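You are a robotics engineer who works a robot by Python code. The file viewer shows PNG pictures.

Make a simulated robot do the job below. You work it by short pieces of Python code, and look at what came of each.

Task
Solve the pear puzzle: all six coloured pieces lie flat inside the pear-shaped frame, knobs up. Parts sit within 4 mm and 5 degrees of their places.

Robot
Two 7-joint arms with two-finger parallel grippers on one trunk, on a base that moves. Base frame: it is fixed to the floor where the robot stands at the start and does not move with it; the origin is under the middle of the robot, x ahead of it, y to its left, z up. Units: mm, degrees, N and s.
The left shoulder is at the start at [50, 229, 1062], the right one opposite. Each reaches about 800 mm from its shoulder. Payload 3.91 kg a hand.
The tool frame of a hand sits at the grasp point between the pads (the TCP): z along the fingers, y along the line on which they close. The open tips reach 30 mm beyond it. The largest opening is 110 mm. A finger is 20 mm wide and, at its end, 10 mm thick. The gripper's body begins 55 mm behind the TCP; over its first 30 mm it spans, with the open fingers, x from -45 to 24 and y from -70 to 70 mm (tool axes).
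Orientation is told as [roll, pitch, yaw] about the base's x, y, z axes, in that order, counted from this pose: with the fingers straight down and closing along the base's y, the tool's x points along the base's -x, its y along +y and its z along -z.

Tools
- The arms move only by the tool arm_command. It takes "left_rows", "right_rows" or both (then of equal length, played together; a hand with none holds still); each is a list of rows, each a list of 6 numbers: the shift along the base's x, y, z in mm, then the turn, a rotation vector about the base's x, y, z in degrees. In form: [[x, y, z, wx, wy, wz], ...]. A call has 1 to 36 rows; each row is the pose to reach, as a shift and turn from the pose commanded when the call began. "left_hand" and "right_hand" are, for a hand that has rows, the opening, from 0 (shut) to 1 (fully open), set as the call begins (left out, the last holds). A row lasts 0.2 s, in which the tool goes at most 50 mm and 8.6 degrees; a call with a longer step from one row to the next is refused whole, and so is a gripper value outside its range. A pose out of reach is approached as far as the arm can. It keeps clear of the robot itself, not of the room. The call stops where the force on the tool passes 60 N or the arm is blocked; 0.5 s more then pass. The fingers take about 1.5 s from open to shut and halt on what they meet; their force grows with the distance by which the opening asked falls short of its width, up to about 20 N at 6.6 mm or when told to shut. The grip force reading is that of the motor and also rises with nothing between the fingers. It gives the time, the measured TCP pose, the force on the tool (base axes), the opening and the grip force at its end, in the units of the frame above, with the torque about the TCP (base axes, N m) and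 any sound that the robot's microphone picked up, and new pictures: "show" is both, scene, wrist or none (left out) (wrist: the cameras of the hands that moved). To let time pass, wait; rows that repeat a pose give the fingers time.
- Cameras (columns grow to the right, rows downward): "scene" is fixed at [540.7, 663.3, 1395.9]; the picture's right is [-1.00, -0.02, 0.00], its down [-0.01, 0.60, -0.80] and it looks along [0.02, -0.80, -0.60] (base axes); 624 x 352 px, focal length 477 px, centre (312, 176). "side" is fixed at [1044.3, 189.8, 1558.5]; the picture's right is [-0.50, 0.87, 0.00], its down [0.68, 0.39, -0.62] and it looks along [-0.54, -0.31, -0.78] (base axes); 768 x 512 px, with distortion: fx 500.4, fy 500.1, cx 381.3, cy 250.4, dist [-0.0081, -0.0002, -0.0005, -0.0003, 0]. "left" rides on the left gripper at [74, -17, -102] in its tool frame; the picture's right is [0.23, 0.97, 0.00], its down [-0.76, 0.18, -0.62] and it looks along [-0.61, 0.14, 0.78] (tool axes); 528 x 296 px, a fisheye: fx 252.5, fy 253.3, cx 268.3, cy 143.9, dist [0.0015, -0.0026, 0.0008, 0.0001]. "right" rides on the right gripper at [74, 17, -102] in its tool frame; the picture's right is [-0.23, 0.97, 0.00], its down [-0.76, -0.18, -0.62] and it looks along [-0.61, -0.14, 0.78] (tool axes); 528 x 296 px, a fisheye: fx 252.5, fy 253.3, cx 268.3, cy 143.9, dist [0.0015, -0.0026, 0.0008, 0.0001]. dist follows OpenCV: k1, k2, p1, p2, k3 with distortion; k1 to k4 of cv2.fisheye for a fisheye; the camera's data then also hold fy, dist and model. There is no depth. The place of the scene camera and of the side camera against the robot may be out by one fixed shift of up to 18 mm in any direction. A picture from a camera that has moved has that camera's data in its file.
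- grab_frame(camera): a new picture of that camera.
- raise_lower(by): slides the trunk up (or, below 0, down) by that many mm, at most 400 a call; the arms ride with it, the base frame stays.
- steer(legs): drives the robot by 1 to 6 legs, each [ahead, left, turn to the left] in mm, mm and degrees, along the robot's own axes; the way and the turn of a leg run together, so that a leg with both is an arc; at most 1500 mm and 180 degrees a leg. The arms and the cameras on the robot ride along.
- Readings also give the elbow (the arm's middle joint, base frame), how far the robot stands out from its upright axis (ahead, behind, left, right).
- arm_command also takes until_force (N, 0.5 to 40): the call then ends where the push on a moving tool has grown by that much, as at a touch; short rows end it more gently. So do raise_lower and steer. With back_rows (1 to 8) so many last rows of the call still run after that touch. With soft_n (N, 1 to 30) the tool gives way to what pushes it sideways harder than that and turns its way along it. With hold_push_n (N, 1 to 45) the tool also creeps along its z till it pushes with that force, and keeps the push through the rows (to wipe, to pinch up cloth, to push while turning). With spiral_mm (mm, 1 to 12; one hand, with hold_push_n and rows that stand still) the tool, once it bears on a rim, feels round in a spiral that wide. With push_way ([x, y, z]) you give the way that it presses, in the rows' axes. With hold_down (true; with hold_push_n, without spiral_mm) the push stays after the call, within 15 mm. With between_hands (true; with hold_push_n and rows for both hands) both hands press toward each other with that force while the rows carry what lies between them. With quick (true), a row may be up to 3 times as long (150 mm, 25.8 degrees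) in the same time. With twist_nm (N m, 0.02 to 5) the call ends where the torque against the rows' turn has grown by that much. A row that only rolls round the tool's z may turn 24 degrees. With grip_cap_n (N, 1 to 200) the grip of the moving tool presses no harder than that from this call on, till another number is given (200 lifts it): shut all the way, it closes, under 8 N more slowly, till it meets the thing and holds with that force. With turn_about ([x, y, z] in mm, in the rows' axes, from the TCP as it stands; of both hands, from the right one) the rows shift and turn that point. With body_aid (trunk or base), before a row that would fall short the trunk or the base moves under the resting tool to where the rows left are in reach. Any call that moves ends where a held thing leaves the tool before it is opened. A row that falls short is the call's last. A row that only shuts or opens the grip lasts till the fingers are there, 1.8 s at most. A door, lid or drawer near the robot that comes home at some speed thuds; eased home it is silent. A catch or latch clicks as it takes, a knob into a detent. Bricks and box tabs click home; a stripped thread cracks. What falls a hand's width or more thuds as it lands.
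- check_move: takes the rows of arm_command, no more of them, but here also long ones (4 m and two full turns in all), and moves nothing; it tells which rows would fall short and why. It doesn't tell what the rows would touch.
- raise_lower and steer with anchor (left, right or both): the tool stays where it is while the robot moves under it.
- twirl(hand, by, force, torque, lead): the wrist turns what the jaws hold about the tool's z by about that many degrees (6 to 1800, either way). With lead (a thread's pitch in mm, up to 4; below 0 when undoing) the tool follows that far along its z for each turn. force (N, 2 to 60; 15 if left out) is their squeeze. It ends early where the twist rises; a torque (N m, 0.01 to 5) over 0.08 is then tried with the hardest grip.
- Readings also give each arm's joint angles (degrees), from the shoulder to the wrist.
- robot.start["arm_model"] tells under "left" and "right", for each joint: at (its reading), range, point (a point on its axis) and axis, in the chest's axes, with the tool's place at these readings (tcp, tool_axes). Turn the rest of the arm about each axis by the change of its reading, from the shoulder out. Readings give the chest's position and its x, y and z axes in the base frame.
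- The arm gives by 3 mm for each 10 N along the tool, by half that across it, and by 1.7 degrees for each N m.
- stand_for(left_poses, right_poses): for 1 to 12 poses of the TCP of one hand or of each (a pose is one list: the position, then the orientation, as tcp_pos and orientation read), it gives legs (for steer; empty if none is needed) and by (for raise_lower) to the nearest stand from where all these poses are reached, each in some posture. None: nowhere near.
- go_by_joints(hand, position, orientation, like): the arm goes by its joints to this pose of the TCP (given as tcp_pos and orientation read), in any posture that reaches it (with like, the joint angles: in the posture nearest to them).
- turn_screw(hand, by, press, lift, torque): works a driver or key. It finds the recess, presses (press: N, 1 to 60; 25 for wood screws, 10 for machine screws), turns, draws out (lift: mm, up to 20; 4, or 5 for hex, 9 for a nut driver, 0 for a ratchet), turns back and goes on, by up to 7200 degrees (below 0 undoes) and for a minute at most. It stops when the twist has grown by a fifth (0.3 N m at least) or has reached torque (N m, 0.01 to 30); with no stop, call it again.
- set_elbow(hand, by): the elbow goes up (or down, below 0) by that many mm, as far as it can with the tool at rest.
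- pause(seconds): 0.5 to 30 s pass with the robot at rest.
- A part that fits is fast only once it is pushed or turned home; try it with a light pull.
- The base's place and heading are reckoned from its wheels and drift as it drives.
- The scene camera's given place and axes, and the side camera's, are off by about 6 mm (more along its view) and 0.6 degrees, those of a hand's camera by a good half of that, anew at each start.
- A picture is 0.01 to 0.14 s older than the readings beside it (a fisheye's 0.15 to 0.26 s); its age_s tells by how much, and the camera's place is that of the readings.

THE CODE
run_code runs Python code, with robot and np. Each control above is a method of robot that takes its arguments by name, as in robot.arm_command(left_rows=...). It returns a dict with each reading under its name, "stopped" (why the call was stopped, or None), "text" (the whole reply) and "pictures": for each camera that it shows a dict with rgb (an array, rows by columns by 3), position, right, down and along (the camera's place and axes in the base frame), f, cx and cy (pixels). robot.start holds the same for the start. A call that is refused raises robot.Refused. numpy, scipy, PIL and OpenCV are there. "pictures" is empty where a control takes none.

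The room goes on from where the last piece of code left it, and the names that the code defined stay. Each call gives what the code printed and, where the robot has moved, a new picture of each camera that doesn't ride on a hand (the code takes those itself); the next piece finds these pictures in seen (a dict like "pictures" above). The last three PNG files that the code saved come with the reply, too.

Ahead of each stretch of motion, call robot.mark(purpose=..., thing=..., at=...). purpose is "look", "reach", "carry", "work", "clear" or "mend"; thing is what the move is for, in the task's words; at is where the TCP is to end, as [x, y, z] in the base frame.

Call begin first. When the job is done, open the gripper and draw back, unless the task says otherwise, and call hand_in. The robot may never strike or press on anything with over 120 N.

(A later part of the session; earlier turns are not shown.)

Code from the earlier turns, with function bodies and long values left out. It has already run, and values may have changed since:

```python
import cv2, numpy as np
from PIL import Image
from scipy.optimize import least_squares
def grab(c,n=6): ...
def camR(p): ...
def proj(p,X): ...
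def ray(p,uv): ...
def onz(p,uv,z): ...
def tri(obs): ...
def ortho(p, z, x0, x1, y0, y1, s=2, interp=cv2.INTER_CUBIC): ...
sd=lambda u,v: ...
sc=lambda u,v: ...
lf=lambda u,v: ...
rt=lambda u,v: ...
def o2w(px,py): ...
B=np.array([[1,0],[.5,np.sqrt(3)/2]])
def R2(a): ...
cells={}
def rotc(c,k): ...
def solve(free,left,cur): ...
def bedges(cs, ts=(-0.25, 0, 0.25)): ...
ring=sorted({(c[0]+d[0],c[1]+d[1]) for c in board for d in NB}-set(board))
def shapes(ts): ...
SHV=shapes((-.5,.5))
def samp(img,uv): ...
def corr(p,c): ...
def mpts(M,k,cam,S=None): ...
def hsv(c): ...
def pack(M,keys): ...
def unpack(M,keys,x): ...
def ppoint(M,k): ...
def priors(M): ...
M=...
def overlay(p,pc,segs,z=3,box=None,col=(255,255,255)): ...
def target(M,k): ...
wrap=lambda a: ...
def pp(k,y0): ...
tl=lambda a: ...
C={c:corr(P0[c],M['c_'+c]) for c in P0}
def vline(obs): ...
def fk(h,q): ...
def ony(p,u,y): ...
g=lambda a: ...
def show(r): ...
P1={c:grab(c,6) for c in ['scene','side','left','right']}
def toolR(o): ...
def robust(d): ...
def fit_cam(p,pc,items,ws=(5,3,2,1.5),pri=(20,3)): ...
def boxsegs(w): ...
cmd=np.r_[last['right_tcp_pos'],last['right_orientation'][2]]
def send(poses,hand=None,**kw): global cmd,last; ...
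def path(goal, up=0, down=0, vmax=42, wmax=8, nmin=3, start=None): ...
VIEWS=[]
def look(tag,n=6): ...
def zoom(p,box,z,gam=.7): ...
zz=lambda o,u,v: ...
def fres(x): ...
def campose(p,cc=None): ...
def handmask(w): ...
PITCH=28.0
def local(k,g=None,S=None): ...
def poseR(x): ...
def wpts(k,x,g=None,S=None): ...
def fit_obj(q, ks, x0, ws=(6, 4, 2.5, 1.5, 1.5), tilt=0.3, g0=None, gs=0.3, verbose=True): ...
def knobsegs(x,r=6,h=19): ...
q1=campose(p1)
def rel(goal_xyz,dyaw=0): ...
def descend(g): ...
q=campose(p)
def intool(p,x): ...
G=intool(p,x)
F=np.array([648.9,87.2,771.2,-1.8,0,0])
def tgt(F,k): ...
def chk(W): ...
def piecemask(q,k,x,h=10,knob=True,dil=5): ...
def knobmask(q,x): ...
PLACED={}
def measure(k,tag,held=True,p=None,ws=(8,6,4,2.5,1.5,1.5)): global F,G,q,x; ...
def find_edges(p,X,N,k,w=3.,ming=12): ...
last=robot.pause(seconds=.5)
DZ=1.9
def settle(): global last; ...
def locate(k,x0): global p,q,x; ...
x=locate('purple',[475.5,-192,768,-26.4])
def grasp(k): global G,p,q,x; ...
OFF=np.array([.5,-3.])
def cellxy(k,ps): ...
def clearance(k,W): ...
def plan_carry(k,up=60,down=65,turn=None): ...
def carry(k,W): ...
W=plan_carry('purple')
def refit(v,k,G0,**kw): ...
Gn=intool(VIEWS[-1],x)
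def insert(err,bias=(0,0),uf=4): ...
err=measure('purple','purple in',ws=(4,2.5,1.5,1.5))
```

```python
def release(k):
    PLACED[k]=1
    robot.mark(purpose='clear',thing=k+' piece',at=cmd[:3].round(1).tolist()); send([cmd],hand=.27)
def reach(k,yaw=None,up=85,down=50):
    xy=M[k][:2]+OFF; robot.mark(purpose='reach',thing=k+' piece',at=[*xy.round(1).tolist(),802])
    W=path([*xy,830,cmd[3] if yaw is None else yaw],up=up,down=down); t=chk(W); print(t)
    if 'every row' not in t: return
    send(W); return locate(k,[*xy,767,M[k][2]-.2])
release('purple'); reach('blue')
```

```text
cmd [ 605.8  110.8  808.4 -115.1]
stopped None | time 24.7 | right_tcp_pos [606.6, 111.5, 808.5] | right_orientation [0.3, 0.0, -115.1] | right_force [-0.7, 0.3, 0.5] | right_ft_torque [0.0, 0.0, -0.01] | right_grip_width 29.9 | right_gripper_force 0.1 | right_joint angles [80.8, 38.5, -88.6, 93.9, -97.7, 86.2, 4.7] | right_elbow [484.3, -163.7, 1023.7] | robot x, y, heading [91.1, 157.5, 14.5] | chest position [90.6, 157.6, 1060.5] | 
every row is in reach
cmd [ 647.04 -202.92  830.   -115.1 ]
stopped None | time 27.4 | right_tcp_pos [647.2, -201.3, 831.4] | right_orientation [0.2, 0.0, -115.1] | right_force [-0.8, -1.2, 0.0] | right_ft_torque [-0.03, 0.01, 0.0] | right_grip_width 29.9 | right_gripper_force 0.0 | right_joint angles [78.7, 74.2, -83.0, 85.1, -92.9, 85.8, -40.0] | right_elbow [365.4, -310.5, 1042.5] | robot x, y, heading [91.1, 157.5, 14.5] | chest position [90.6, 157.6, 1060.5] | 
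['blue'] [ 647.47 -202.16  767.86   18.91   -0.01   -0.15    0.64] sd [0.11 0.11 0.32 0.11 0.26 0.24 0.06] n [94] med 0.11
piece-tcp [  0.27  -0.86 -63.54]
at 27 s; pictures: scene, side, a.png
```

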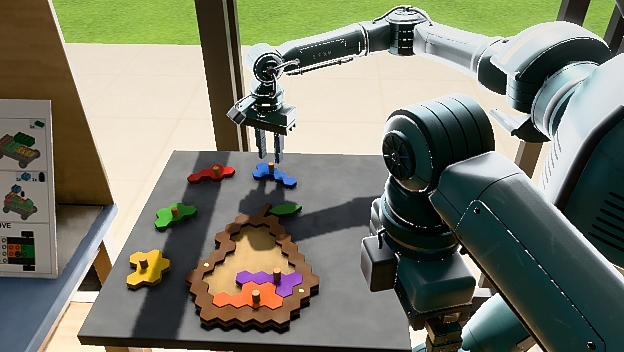

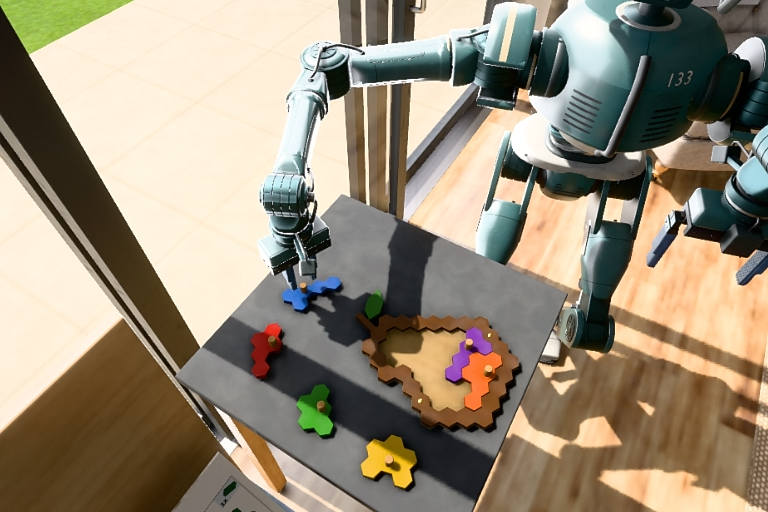

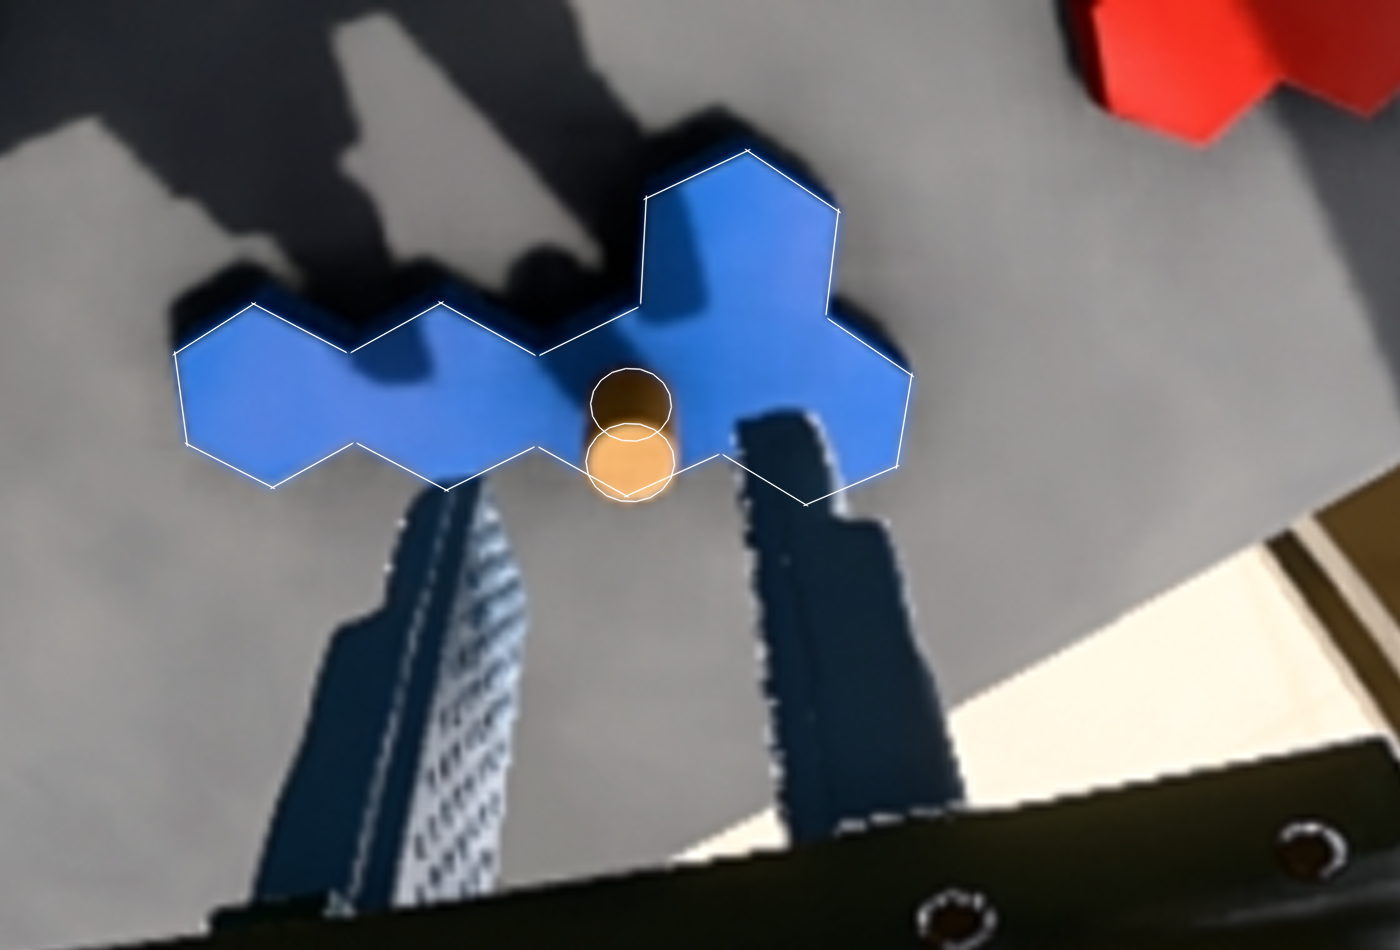

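```python
grasp('blue')
W=plan_carry('blue')
if 10<last['right_grip_width']<14 and min(clearance('blue',W).values())>4: err=carry('blue',W)
```

```text
cmd [ 647.31 -203.78  801.46 -115.1 ]
stopped None | time 28.7 | right_tcp_pos [648.7, -202.6, 801.6] | right_orientation [0.3, 0.0, -115.1] | right_force [0.2, 0.4, -0.3] | right_ft_torque [-0.01, 0.04, -0.02] | right_grip_width 29.9 | right_gripper_force 0.0 | right_joint angles [77.9, 73.1, -87.1, 83.3, -92.7, 80.9, -40.5] | right_elbow [369.1, -308.9, 1040.0] | robot x, y, heading [91.1, 157.5, 14.5] | chest position [90.6, 157.6, 1060.7] | 
cmd [ 647.31 -203.78  801.46 -115.1 ]
stopped None | time 29.4 | right_tcp_pos [648.7, -202.8, 801.6] | right_orientation [0.3, 0.0, -115.1] | right_force [0.1, 1.0, 0.0] | right_ft_torque [0.03, -0.01, 0.0] | right_grip_width 11.7 | right_gripper_force 19.8 | right_joint angles [77.9, 73.1, -87.1, 83.3, -92.7, 80.9, -40.5] | right_elbow [369.1, -308.9, 1040.0] | robot x, y, heading [91.1, 157.5, 14.5] | chest position [90.6, 157.6, 1060.7] | 
['blue'] [ 648.57 -203.47  768.33   19.37    0.06   -0.26    0.72] sd [0.1  0.1  0.23 0.1  0.21 0.21 0.06] n [90] med 0.08
in tool [ -0.66  -0.01  33.28 134.47]
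9 [ 619.1    38.07  823.22 -136.24] {'frame': 5.0, 'purple': 5.0} every row is in reach
cmd [ 619.1    38.07  823.22 -136.24]
stopped None | time 31.7 | right_tcp_pos [617.3, 38.0, 825.0] | right_orientation [0.1, -0.1, -135.7] | right_force [0.0, 0.3, -0.2] | right_ft_torque [-0.02, -0.01, 0.01] | right_grip_width 11.7 | right_gripper_force 20.0 | right_joint angles [81.3, 49.8, -86.6, 97.2, -96.1, 87.5, 17.4] | right_elbow [457.6, -214.0, 1028.1] | robot x, y, heading [91.1, 157.5, 14.5] | chest position [90.6, 157.6, 1060.1] | 
['blue'] [616.84  37.07 791.88  -1.2   -0.01  -0.08   0.71] sd [0.14 0.09 0.27 0.11 0.18 0.24 0.06] n [89] med 0.15
 in tool [ -0.56   0.07  33.12 134.5 ] was [ -0.66  -0.01  33.28 134.47]
['fin', 'fout'] [648.82  87.63 773.74  -1.34  -0.31  -0.31   0.46   0.11] sd [0.08 0.11 0.16 0.04 0.08 0.1  0.1  0.09] n [83, 143] med 0.15
 target-piece [  2.85   2.73 -18.04  -0.14]
   orange off [-0.15 -0.8   1.73 -0.29] 0.55 42
   purple off [-0.46  0.23  1.   -0.24] 0.14 75
at 32 s; pictures: scene, side, a.png
```

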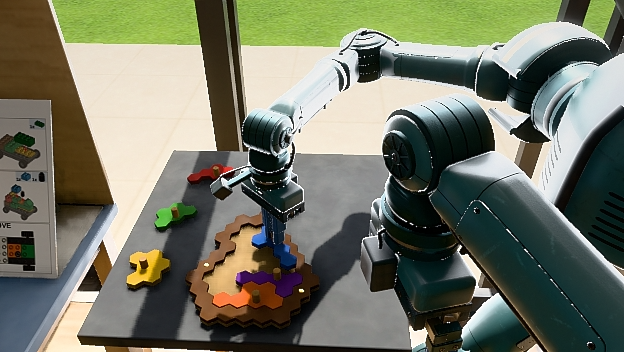

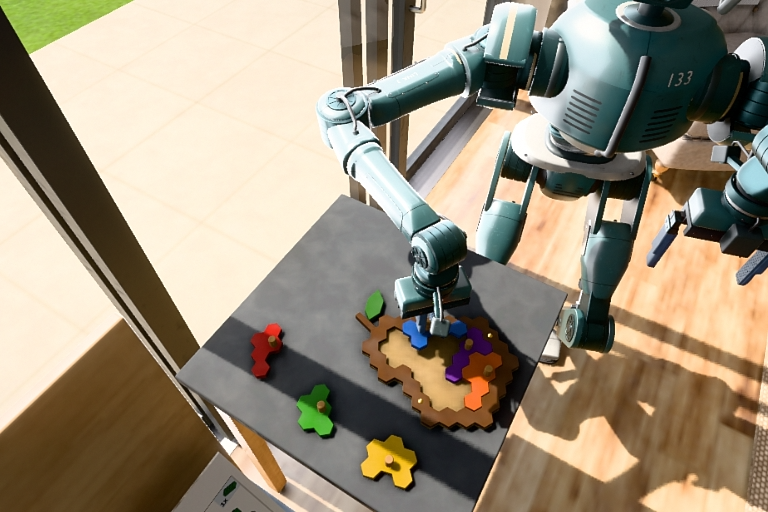

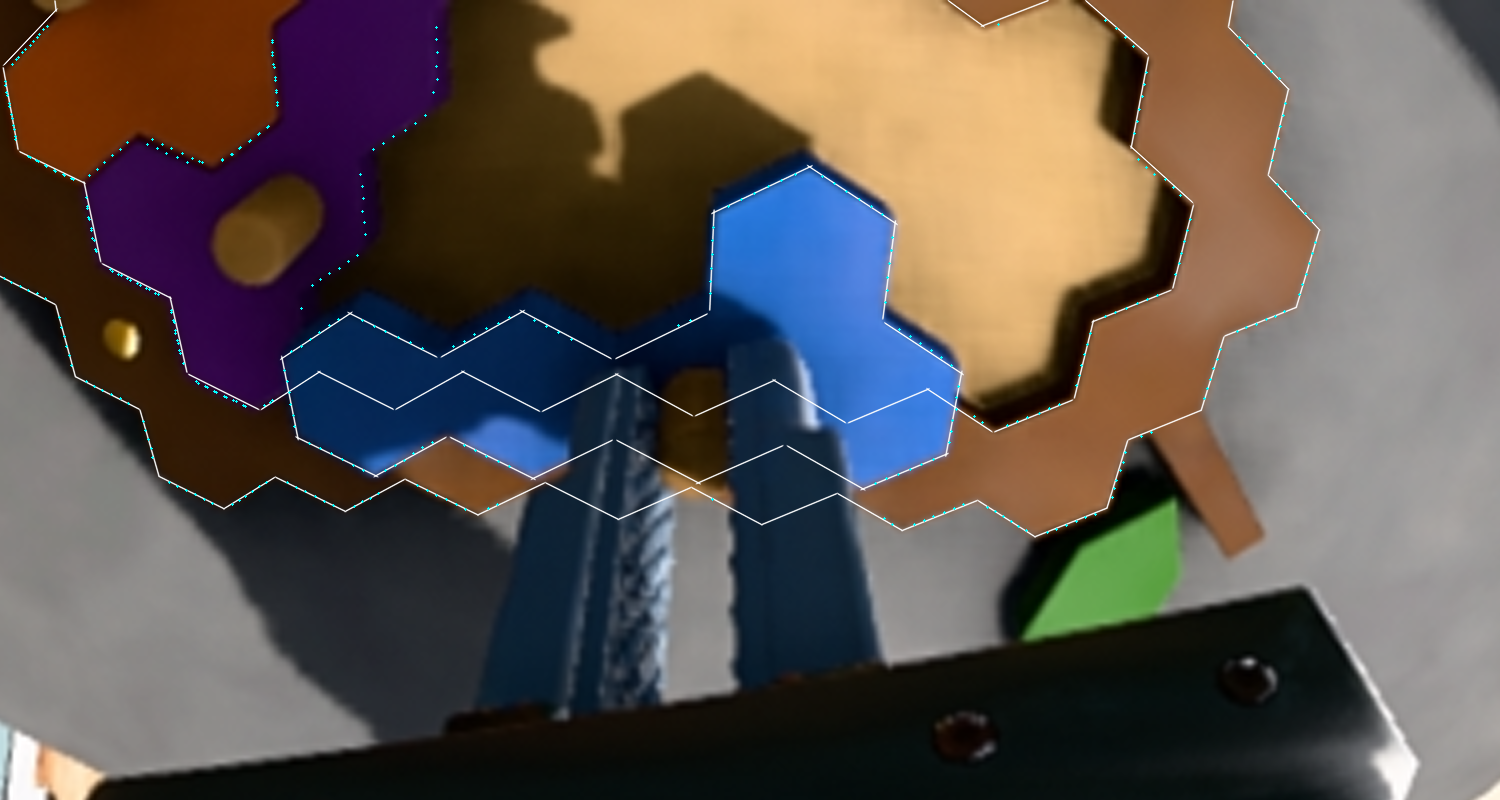

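```python
def near(k,err,h=13.5,gain=.85,bias=(0,0)):
    g_=cmd+[err[0]*gain+bias[0],err[1]*gain+bias[1],min(0,err[2]+h),err[3]*gain]
    send([cmd+(g_-cmd)*[.8,.8,.5,.8],g_]); settle()
    return measure(k,k+' rim',ws=(6,4,2.5,1.5,1.5))
err=near('blue',err)
```

```text
cmd [ 621.53   40.39  818.68 -136.36]
stopped None | time 33.0 | right_tcp_pos [620.9, 41.7, 818.6] | right_orientation [0.2, 0.0, -136.2] | right_force [-0.8, -0.4, 0.0] | right_ft_torque [0.01, 0.02, 0.01] | right_grip_width 11.7 | right_gripper_force 20.2 | right_joint angles [80.9, 48.8, -86.8, 95.9, -96.4, 87.1, 17.6] | right_elbow [459.5, -210.1, 1027.2] | robot x, y, heading [91.1, 157.5, 14.5] | chest position [90.6, 157.6, 1060.1] | 
['blue'] [620.47  41.   785.04  -1.79  -0.    -0.08   0.66] sd [0.14 0.09 0.28 0.11 0.18 0.24 0.06] n [91] med 0.14
 in tool [ -0.72   0.02  33.46 134.41] was [ -0.66  -0.01  33.28 134.47]
['fin', 'fout'] [649.5   87.41 772.35  -1.49  -0.14  -0.36   0.12   0.23] sd [0.08 0.1  0.14 0.04 0.06 0.09 0.07 0.08] n [97, 140] med 0.15
 target-piece [ -0.23  -1.34 -12.76   0.3 ]
   orange off [-1.03  0.11  0.12  0.07] 0.4 46
   purple off [-0.88  0.61  0.29  0.05] 0.13 75
at 33 s; pictures: scene, side, a.png
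```

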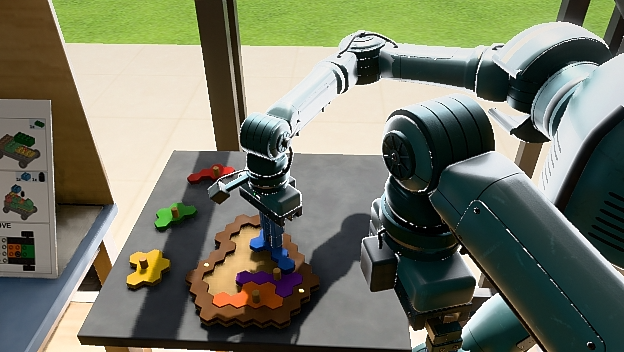

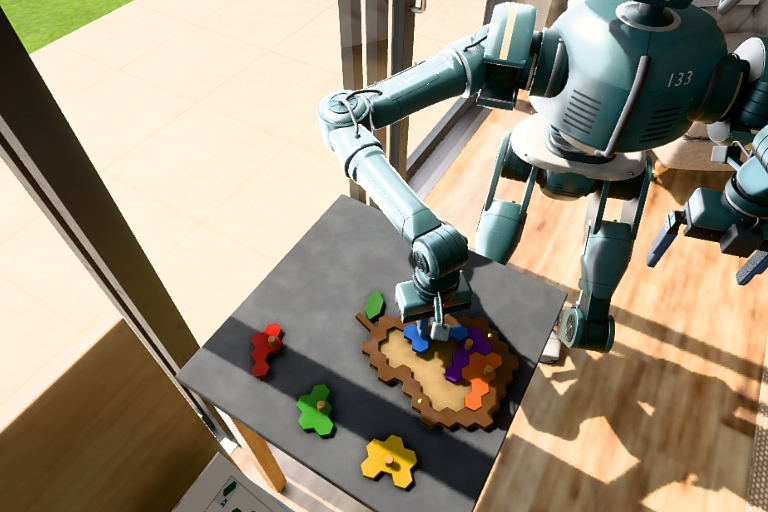

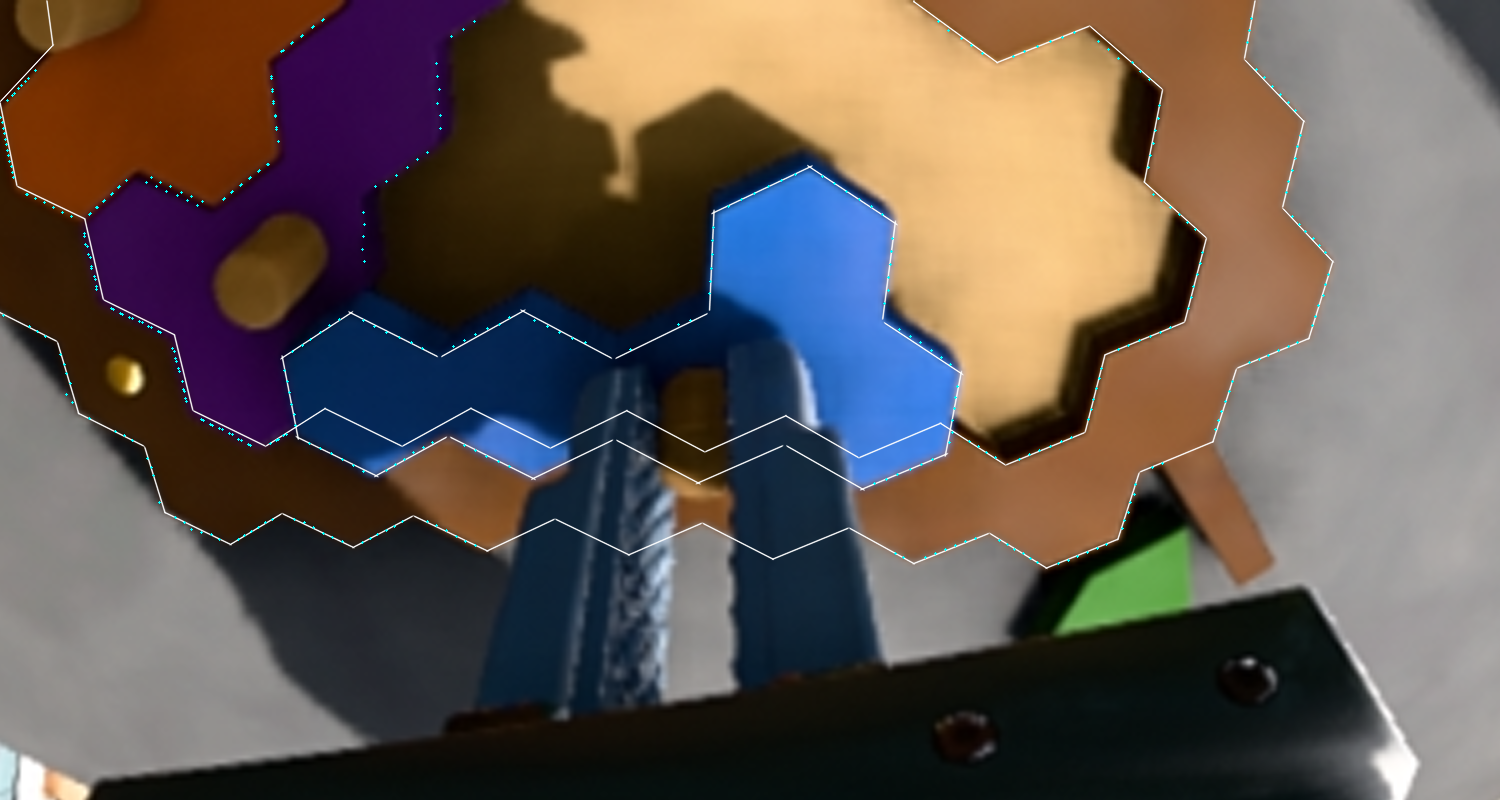

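```python
def measure(k,tag,p=None,ws=(8,6,4,2.5,1.5,1.5)):
    global F,G,x,q
    p=p or look(tag); hm=handmask(p['w']); q=campose(p); q['mask']=hm
    x0=np.r_[p['tcp']+toolR(p['ori'])@G[:3],G[3]+p['ori'][2]]
    x,E=fit_obj(q,[k],x0,ws=(3,2,1.5,1.5),g0=[.7]); print(' in tool',intool(p,x),'was',G); EE=list(E)
    pm=hm|piecemask(q,k,x); fm=pm.copy()
    for j in PLACED: pm=pm|knobmask(q,np.r_[tgt(F,j),0,0]+[0,0,DZ,0,0,0])
    for it in range(2):
        fm=pm.copy()
        for j in PLACED: fm=fm|piecemask(q,j,np.r_[tgt(F,j),0,0]+[0,0,DZ,0,0,0],h=2,dil=7)
        q['mask']=fm; F,E=fit_obj(q,['fin','fout'],F,ws=ws if it==0 else(2,1.5),g0=[.17,.05],gs=.1,verbose=it==1)
    EE+=E; q['mask']=pm
    T=tgt(F,k); err=np.r_[T[:3]-x[:3],wrap(T[3]-x[3])]; print(' target-piece',err)
    segs=[wpts(k,x,x[6],SHV)[0],wpts('fin',F,F[6],SHV)[0],wpts('fout',F,F[7],SHV)[0]]
    for j in PLACED:
        Tj=tgt(F,j)
        try:
            xj,E=fit_flat(q,j,F); EE.append(E); print('  ',j,'off',xj,len(E))
        except Exception as e: print(j,'not seen')
    im=overlay(p,q,segs,4)
    for e in EE:
        for t in e: cv2.circle(im,(int((t[1]+.5)*4),int((t[2]+.5)*4)),1,(0,255,255),-1)
    Image.fromarray(im[0:800,360:1860]).save('a.png')
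    return err
def fit_flat(q,j,F):
    T0=np.r_[tgt(F,j),F[4:6]]+[0,0,2,0,0,0]; d=np.array([0,0,0,.7]); ps=lambda d:T0+[d[0],d[1],0,d[2],0,0]
    for w in(2,1.5,1.5):
        e=find_edges(q,*wpts(j,ps(d),d[3]),j,w=w)
        d=least_squares(lambda d:np.r_[robust(((proj(q,wpts(j,ps(d),d[3])[0][e[:,0].astype(int)])-e[:,1:3])*e[:,3:5]).sum(1)/.25)*.6,d[:3],(d[3]-.7)/.1],d).x
    return d,e
err=measure('blue','',p=VIEWS[-1],ws=(2,1.5))
def insert(err,bias=(0,0),uf=4,gain=.75):
    a=cmd.copy(); g_=a+[err[0]*gain+bias[0],err[1]*gain+bias[1],0,err[3]*gain]; h=-err[2]; h1=min(13,h-.3)
    hs=[h-(h-h1)*.3,h-(h-h1)*.8,11.3,9,6,3,1,-.5,-2]
    return send([g_+[0,0,z-h,0] for z in hs],until_force=uf)
if np.hypot(*err[:2])<2:
    r=insert(err,(.25,0)); err=measure('blue','blue in',ws=(4,2.5,1.5))
```

```text
['blue'] [620.5   41.02 785.11  -1.78  -0.01  -0.08   0.68] sd [0.14 0.09 0.28 0.11 0.18 0.24 0.06] n [91] med 0.15
 in tool [ -0.69   0.03  33.39 134.42] was [ -0.66  -0.01  33.28 134.47]
['fin', 'fout'] [649.56  87.3  772.13  -1.54  -0.13  -0.29   0.13   0.11] sd [0.08 0.1  0.12 0.04 0.06 0.09 0.05 0.06] n [57, 141] med 0.11
 target-piece [ -0.23  -1.45 -13.03   0.25]
   orange off [-0.48 -0.57 -0.    0.61] 46
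   purple off [-0.26  0.37  0.07  0.46] 75
cmd [ 622.5   40.2  807.8 -135.7]
stopped stopped in row 9 (right hand): the force on the tool changed by as much as was asked; the commanded pose now lies on the row's line, as far along as the tool got | time 35.9 | right_tcp_pos [622.5, 40.2, 807.8] | right_orientation [0.1, 0.0, -135.7] | right_force [0.0, 0.1, 1.0] | right_ft_torque [0.01, -0.01, -0.01] | right_grip_width 11.7 | right_gripper_force 19.8 | right_joint angles [79.7, 48.6, -87.2, 95.3, -97.3, 85.9, 16.7] | right_elbow [458.3, -209.7, 1021.6] | robot x, y, heading [91.1, 157.5, 14.5] | chest position [91.2, 158.7, 1060.7] | 
['blue'] [622.05  39.6  774.3   -1.22   0.09  -0.06   0.69] sd [0.12 0.08 0.24 0.1  0.17 0.23 0.05] n [89] med 0.11
 in tool [ -0.74   0.06  33.5  134.48] was [ -0.66  -0.01  33.28 134.47]
['fin', 'fout'] [649.48  86.3  772.71  -1.54  -0.03  -0.26   0.14   0.1 ] sd [0.07 0.09 0.1  0.04 0.06 0.08 0.05 0.06] n [60, 148] med 0.11
 target-piece [-1.87 -1.02 -1.7  -0.33]
   orange off [-0.31 -0.16  0.25  0.64] 47
   purple off [0.49 0.73 0.06 0.52] 82
at 36 s; pictures: scene, side, a.png
```

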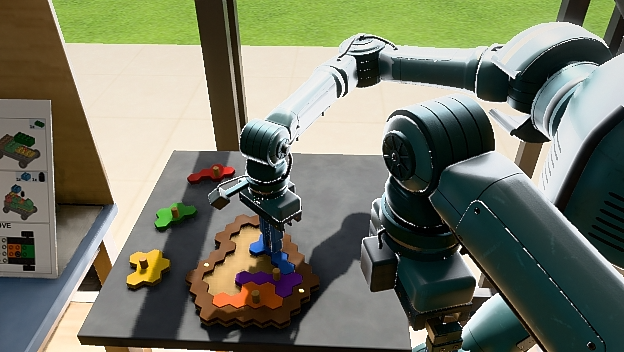

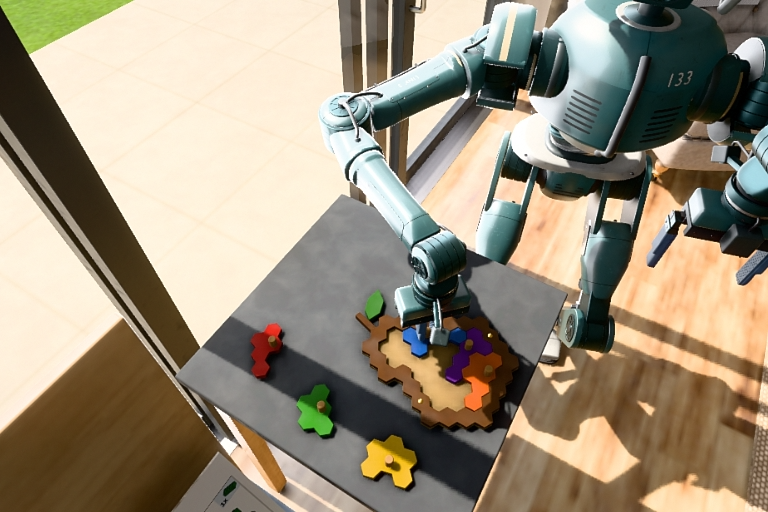

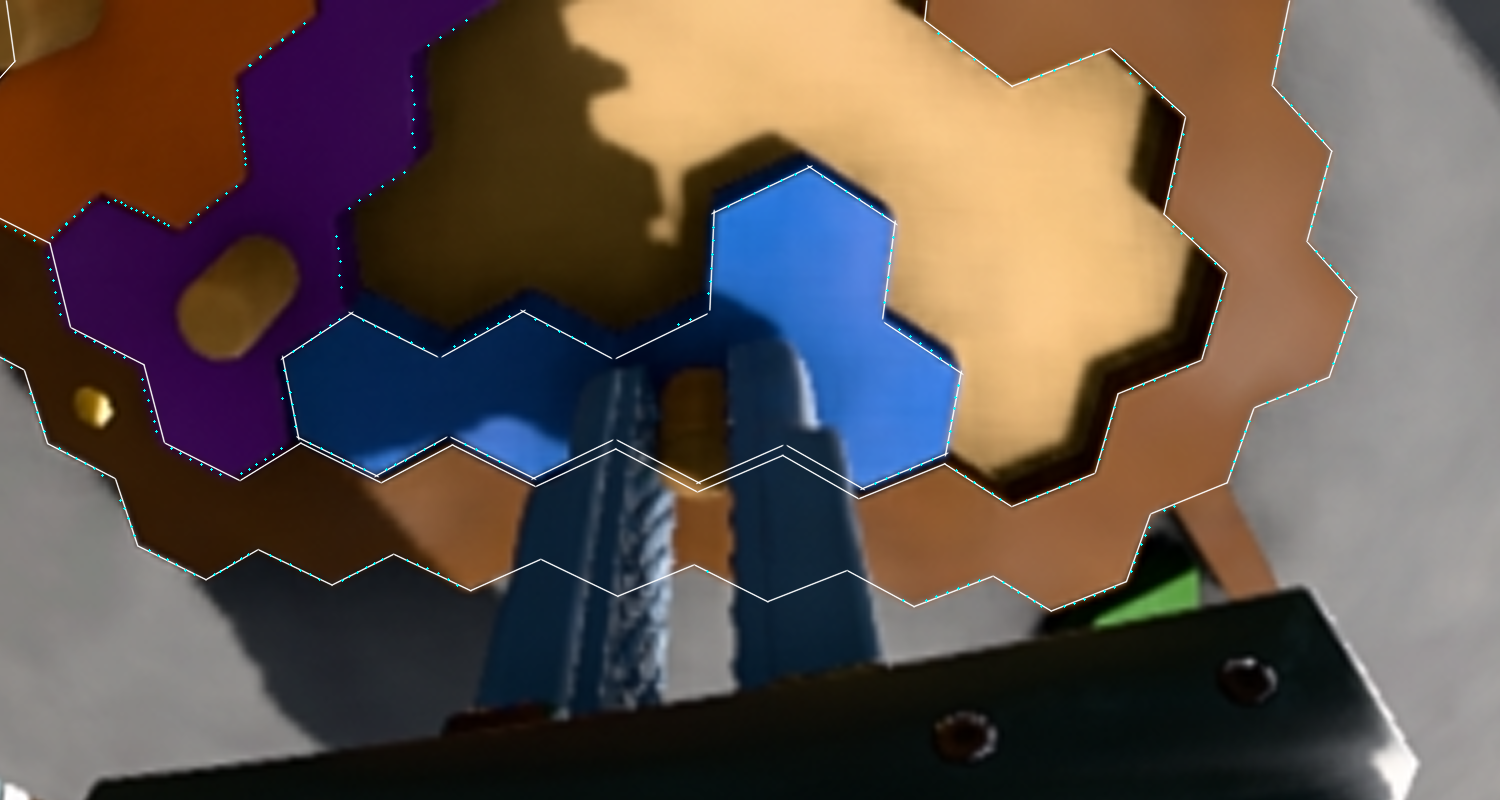

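```python
send([cmd+[-2.0,-1.2,0,-.25]]); settle()
err=measure('blue','blue in2',ws=(4,2.5,1.5))
```

```text
cmd [ 620.5    39.    807.8  -135.95]
stopped None | time 36.4 | right_tcp_pos [620.3, 38.2, 809.1] | right_orientation [0.1, 0.1, -136.2] | right_force [0.4, 0.4, 0.4] | right_ft_torque [-0.02, -0.03, 0.0] | right_grip_width 11.7 | right_gripper_force 19.8 | right_joint angles [79.7, 49.1, -87.1, 95.9, -97.4, 85.8, 17.3] | right_elbow [458.5, -214.7, 1021.3] | robot x, y, heading [91.1, 157.5, 14.5] | chest position [91.3, 158.6, 1060.8] | 
['blue'] [619.93  37.65 775.61  -1.81  -0.01  -0.04   0.66] sd [0.13 0.08 0.26 0.1  0.17 0.24 0.06] n [90] med 0.11
 in tool [ -0.72   0.01  33.49 134.39] was [ -0.66  -0.01  33.28 134.47]
['fin', 'fout'] [649.32  86.12 773.94  -1.59  -0.07  -0.21   0.15   0.07] sd [0.07 0.09 0.1  0.04 0.06 0.08 0.05 0.06] n [58, 147] med 0.12
 target-piece [ 0.06  0.77 -1.71  0.22]
   orange off [-0.35 -0.12  0.21  0.65] 47
   purple off [0.52 0.74 0.09 0.52] 84
at 37 s; pictures: scene, side, a.png
```

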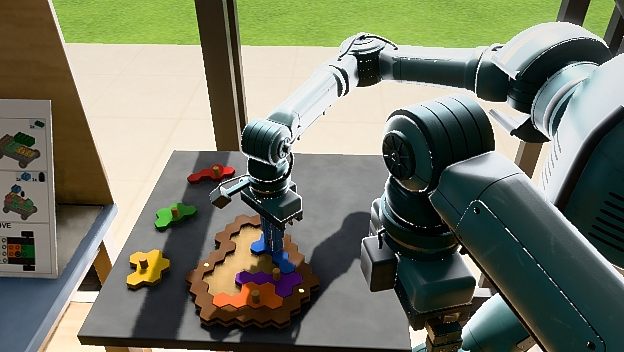

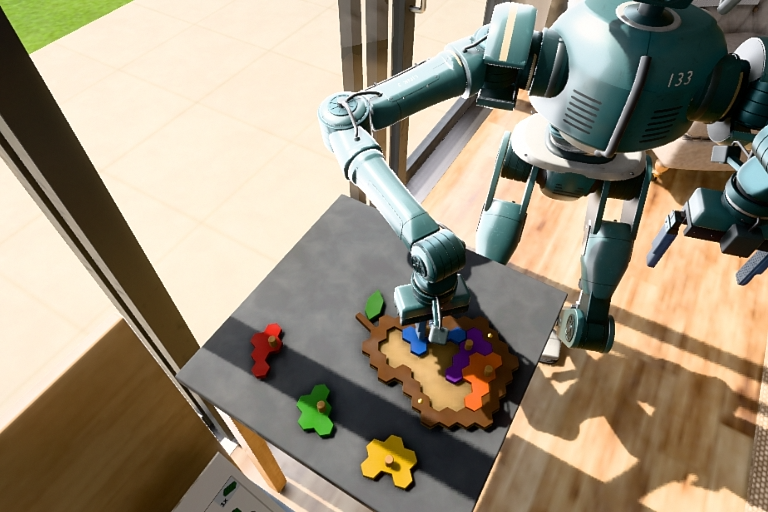

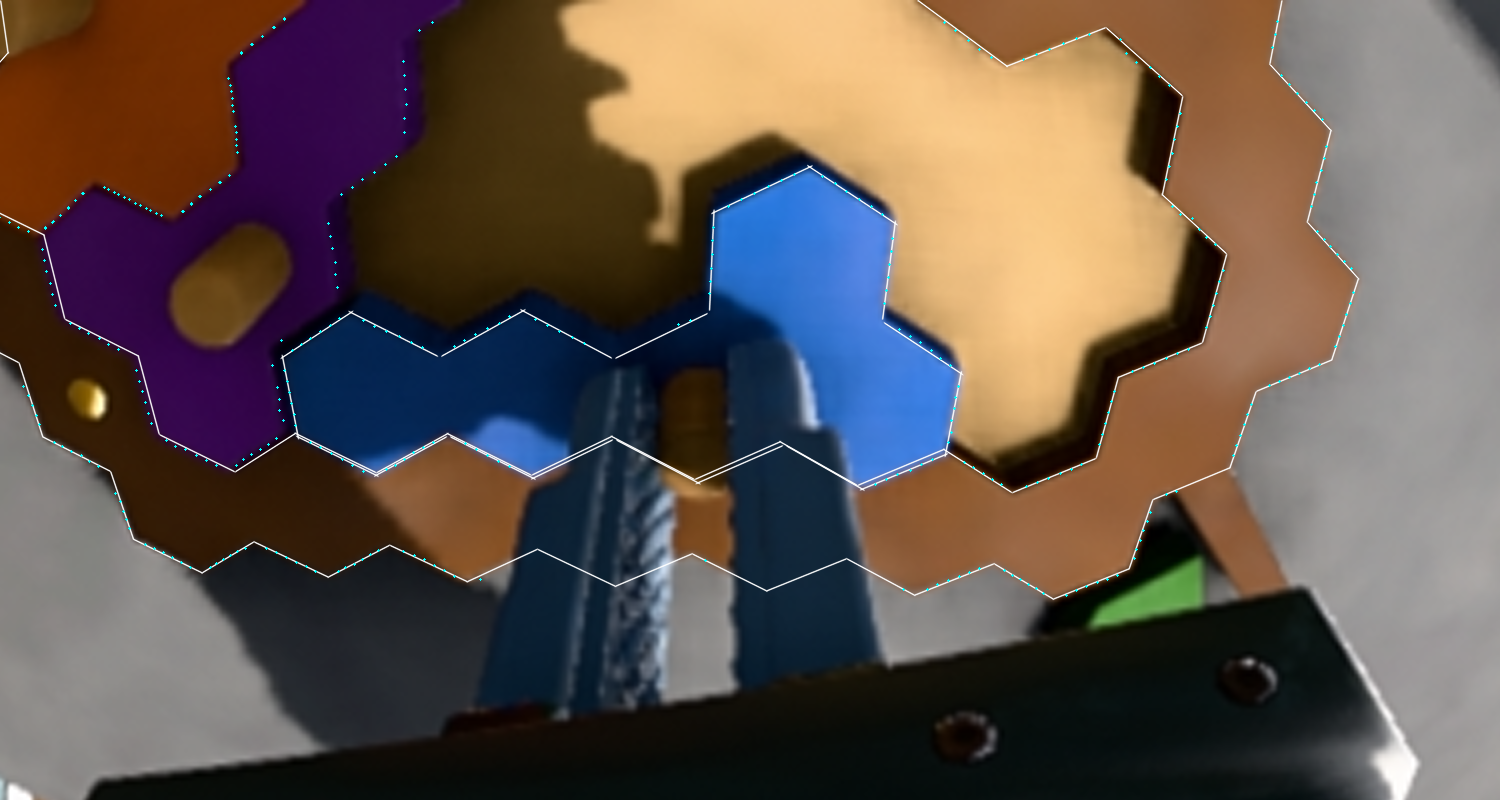

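```python
bx=np.array([91.,157.5]); loc=lambda X:np.r_[R2(-14.3)@(X[:2]+OFF-bx),X[2]]
for u,z in(((560,325),480),((575,345),470),((607,350),470),((614,325),480),((542,360),30),((558,362),30)):
    l=loc(onz(C['side'],u,z)); print(u,l,np.hypot(*l[:2]))
print('leg',[onz(q1,rt(*u),z) for u,z in(((585,640),690),((612,641),690),((566,594),400),((585,594),400))])
print('leg',vline([(q1,rt(585,640)),(C['right'],(160+900/4,222/4))]),vline([(q1,rt(612,641)),(C['right'],(160+1012/4,215/4))]))
print('bench',[onz(P1['left'],lf(*u),0) for u in((822,192),(950,40))])
Image.fromarray(zoom(grab('side',3),(440,120,680,400),4,1)).save('a.png')
```

```text
(560, 325) [207.88  53.92 480.  ] 214.76455538315207
(575, 345) [248.17  93.81 470.  ] 265.3065797257272
(607, 350) [241.89 168.34 470.  ] 294.7017272816535
(614, 325) [173.22 182.35 480.  ] 251.5070904562299
(542, 360) [ 57.31 114.45  30.  ] 127.99583304700951
(558, 362) [ 50.86 166.2   30.  ] 173.8071086874048
leg [array([404.29, 172.87, 690.  ]), array([403.78, 200.91, 690.  ]), array([388.03, 168.56, 400.  ]), array([386.64, 197.96, 400.  ])]
leg [487.42 213.83] [410.97 206.38]
bench [array([ 516.21, 1272.07,    0.  ]), array([ -70.87, 1318.58,    0.  ])]
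at 37 s; pictures: a.png
```

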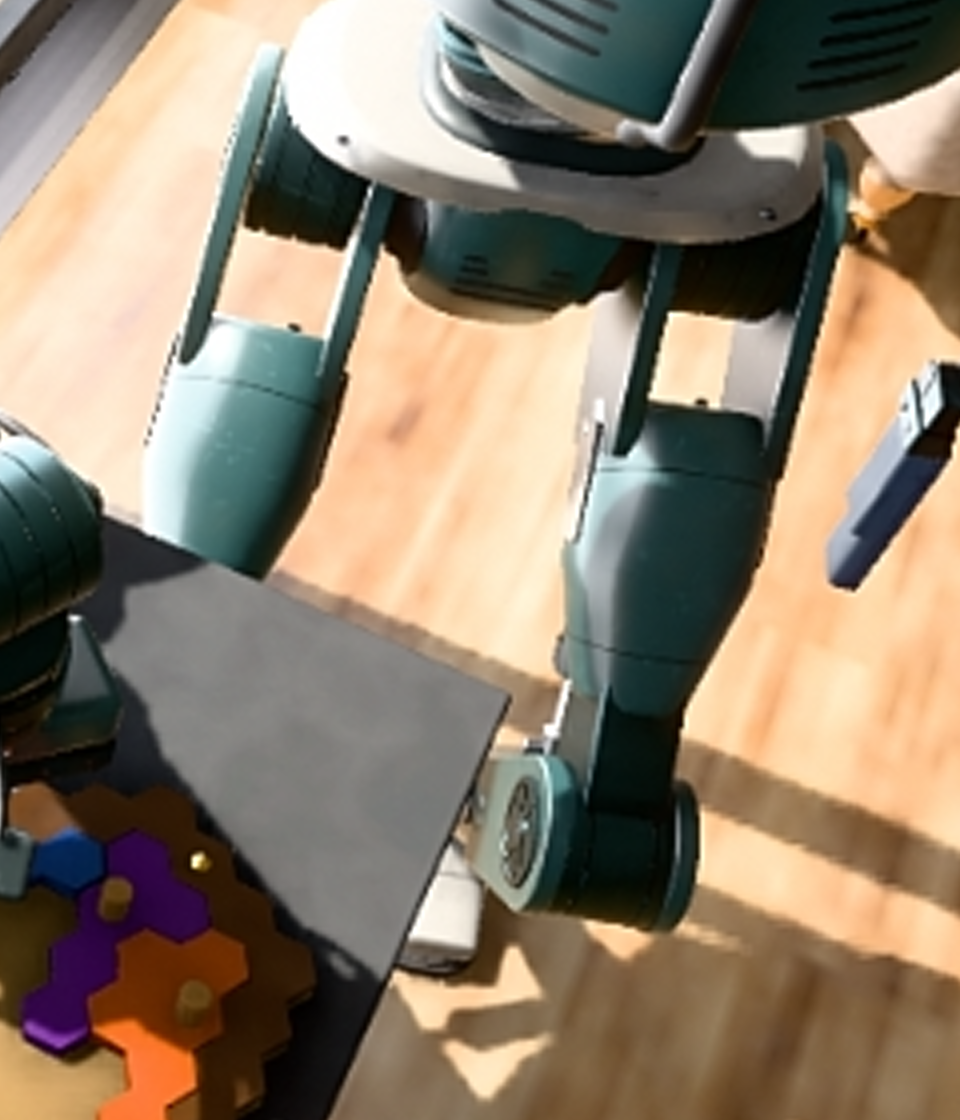

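```python
release('blue')
robot.mark(purpose='reach',thing='yellow piece',at=[840,85,802])
W=path([700,55,865,-142],up=60); print(W); send(W)
r=robot.steer(legs=[[-18,-27,27.5]],anchor='right'); print(r['text']); last=r
cmd=np.r_[r['right_tcp_pos'],r['right_orientation'][2]]
p=look('after turn'); q=campose(p); q['mask']=handmask(p['w'])
Image.fromarray(overlay(p,q,[wpts('fout',F,0,SHV)[0]]+[wpts(k,np.r_[M[k][:2]+OFF,768,M[k][2],0,0],.7,SHV)[0] for k in('yellow','green','red')],3)).save('a.png')
```

```text
cmd [ 620.5    39.    807.8  -135.95]
stopped None | time 37.5 | right_tcp_pos [620.3, 38.1, 809.0] | right_orientation [0.1, 0.0, -136.2] | right_force [-0.4, 0.0, 0.5] | right_ft_torque [-0.04, 0.0, 0.03] | right_grip_width 29.7 | right_gripper_force 0.0 | right_joint angles [79.7, 49.1, -87.1, 95.9, -97.4, 85.8, 17.3] | right_elbow [458.5, -214.7, 1021.3] | robot x, y, heading [91.1, 157.5, 14.5] | chest position [91.3, 158.7, 1060.8] | 
[[ 621.39   39.18  820.14 -136.02]
 [ 631.68   41.25  842.1  -136.8 ]
 [ 665.34   48.03  854.68 -139.36]
 [ 689.13   52.81  859.58 -141.17]
 [ 700.     55.    865.   -142.  ]]
cmd [ 700.   55.  865. -142.]
stopped None | time 38.9 | right_tcp_pos [698.4, 54.7, 863.8] | right_orientation [-0.1, 0.1, -141.9] | right_force [0.3, 0.0, 0.2] | right_ft_torque [0.0, 0.0, 0.01] | right_grip_width 29.7 | right_gripper_force 0.2 | right_joint angles [85.8, 38.0, -84.0, 72.9, -94.2, 92.2, 10.8] | right_elbow [486.0, -159.8, 1041.3] | robot x, y, heading [91.1, 157.5, 14.5] | chest position [91.2, 158.7, 1060.8] | 
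time: 43.3
left_tcp_pos: [318.2, 474.3, 1011.2]
left_orientation: [-0.1, 0.0, 41.1]
left_force: [0.1, 0.6, -0.6]
left_ft_torque: [0.0, -0.02, 0.01]
left_grip_width: 110.2
left_gripper_force: 0.0
left_joint angles: [102.4, 33.9, -78.5, 106.5, -74.5, 104.4, -104.4]
left_elbow: [69.1, 623.2, 1123.0]
right_tcp_pos: [697.4, 48.3, 864.8]
right_orientation: [-0.2, -0.1, -143.0]
right_force: [0.9, 0.6, -0.6]
right_ft_torque: [0.0, 0.02, 0.02]
right_grip_width: 29.7
right_gripper_force: 0.0
right_joint angles: [80.6, 81.3, -80.6, 98.7, -91.1, 90.3, 21.4]
right_elbow: [524.7, -198.9, 1050.2]
trunk travel left (down, up): [-281.0, 222.0]
robot x, y, heading: [87.4, 127.9, 40.9]
stands out: [508.0, 295.0, 448.0, 589.0]
chest position: [86.9, 127.7, 1059.9]
chest axes: [[0.7543, 0.6565, -0.0001], [-0.6565, 0.7543, -0.0001], [0.0, 0.0001, 1.0]]
at 43 s; pictures: scene, side, a.png
```

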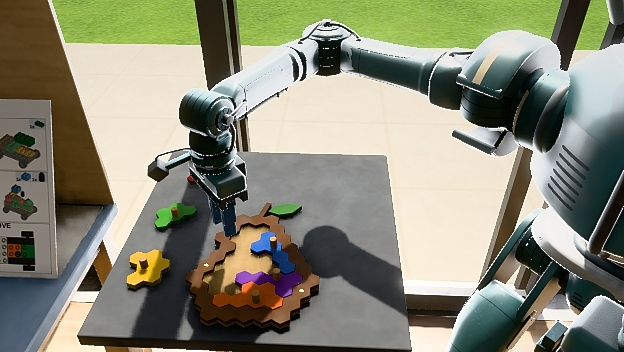

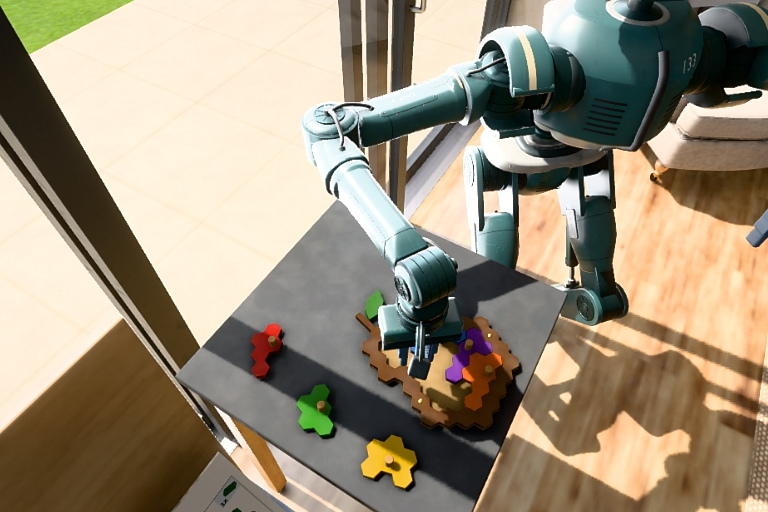

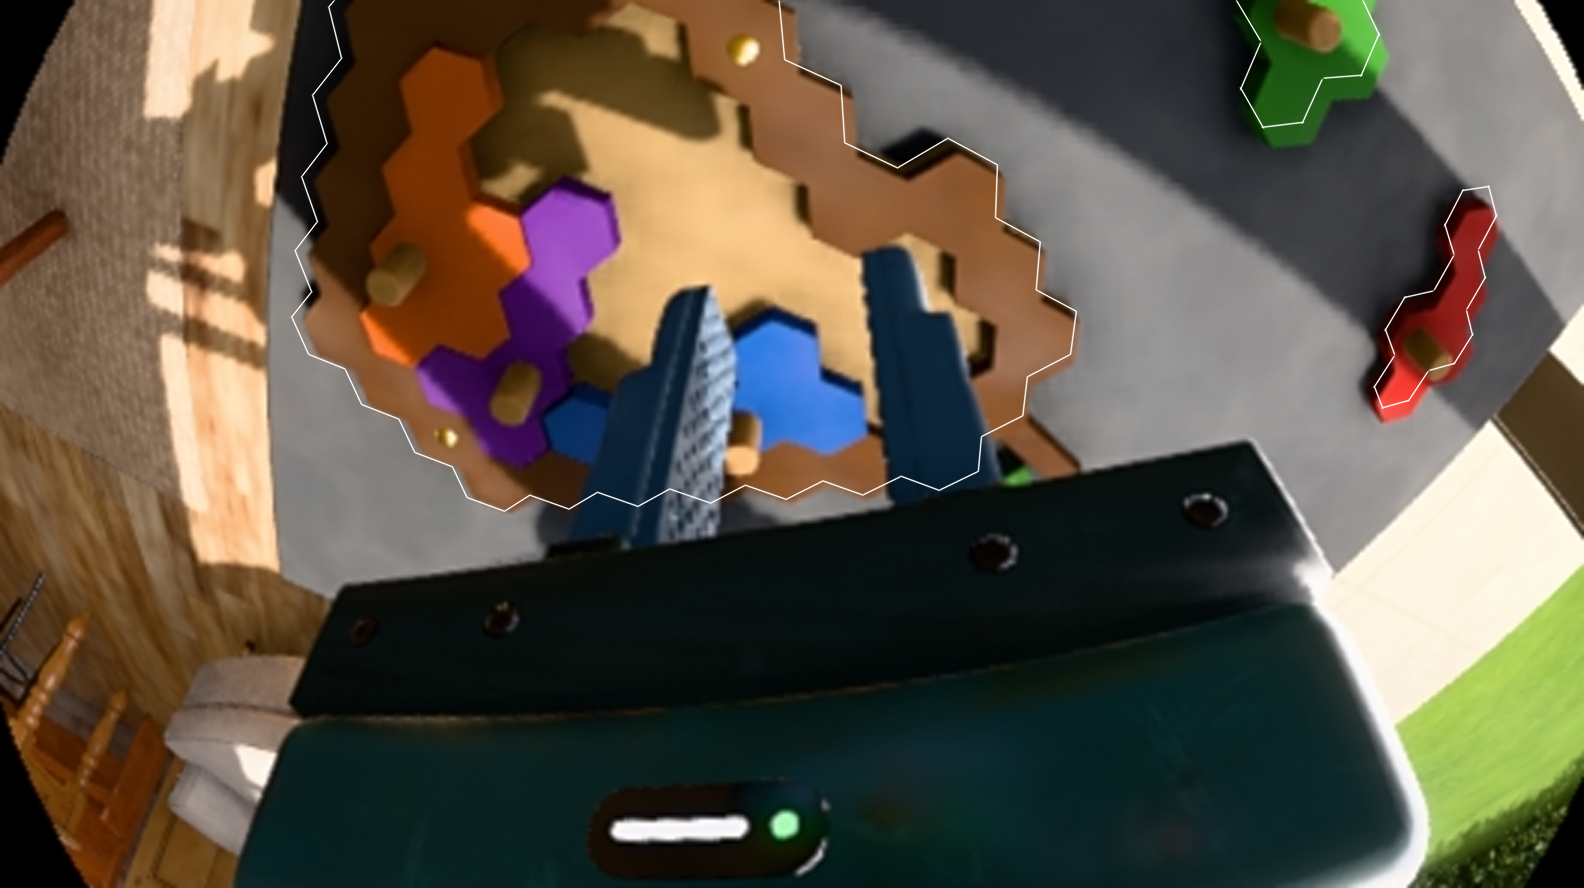

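```python
F,E=fit_obj(q,['fout'],F[:4]+[-3,-4,0,0],ws=(8,6,4,2.5,1.5))
F,E=fit_obj(q,['fin','fout'],F,ws=(2,1.5))
def nowpose(k):
    da=F[3]-M['frame'][2]; return np.r_[R2(da)@(M[k][:2]-M['frame'][:2])+F[:2],M[k][2]+da]
for k in('yellow','green','red'): print(k,nowpose(k),nowpose(k)-M[k])
sheet=tri([(C['scene'],(50,101)),(C['side'],(218,453))]); print('sheet',sheet)
panel=vline([(C['scene'],(75,100)),(C['side'],(160,365))]); print('panel',panel,'desk',onz(C['scene'],(117,205),740),onz(C['scene'],(40,335),740))
OFF=(nowpose('yellow')-M['yellow'])[:2]
if sheet[0][0]>1000 and np.abs(OFF).max()<15: reach('yellow',yaw=-158,up=0,down=30)
```

```text
['fout'] [647.14  82.07 772.31  -2.32   0.07  -0.28   0.01] sd [0.14 0.06 0.2  0.04 0.07 0.06 0.1 ] n [198] med 0.07
['fin', 'fout'] [647.06  82.09 772.4   -2.27   0.04  -0.29   0.27   0.02] sd [0.12 0.05 0.17 0.03 0.06 0.06 0.08 0.09] n [161, 198] med 0.15
yellow [838.28  78.63  12.1 ] [-1.59 -9.53 -0.67]
green [816.77 -54.15 -21.36] [-3.16 -9.29 -0.67]
red [ 760.32 -190.58  -20.57] [-4.77 -8.63 -0.67]
sheet (array([ 981.45,  -37.93, 1017.41]), [array([-0.2,  0.2]), array([-0. , -0.4])])
panel [962.78 -78.75] desk [ 963.2  -105.04  740.  ] [971.76 211.97 740.  ]
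at 43 s; pictures: none, as the robot has not moved
```

```python
def reach(k,yaw=None,up=85,down=50):
    ps=nowpose(k); robot.mark(purpose='reach',thing=k+' piece',at=[*ps[:2].round(1).tolist(),802])
    W=path([*ps[:2],830,cmd[3] if yaw is None else yaw],up=up,down=down); t=chk(W); print(t)
    if 'every row' not in t: return
    send(W); return locate(k,[*ps[:2],767.5,ps[2]])
OFF=np.array([-3.,-9])
reach('yellow',yaw=-160,up=0,down=30)
```

```text
every row is in reach
cmd [ 838.28   78.63  830.   -160.  ]
stopped None | time 45.0 | right_tcp_pos [838.0, 78.2, 829.5] | right_orientation [0.0, -0.2, -159.8] | right_force [-0.5, 0.4, -0.6] | right_ft_torque [0.0, -0.02, 0.02] | right_grip_width 29.7 | right_gripper_force 0.1 | right_joint angles [80.2, 55.6, -79.8, 48.9, -95.5, 88.1, 13.9] | right_elbow [579.5, -75.4, 1031.2] | robot x, y, heading [87.4, 127.8, 40.9] | chest position [86.9, 127.5, 1059.9] | 
['yellow'] [841.22  77.09 768.64  12.23   0.06  -0.26   0.61] sd [0.25 0.07 0.52 0.14 0.26 0.22 0.09] n [79] med 0.16
piece-tcp [  3.22  -1.11 -60.86]
at 45 s; pictures: scene, side, a.png
```

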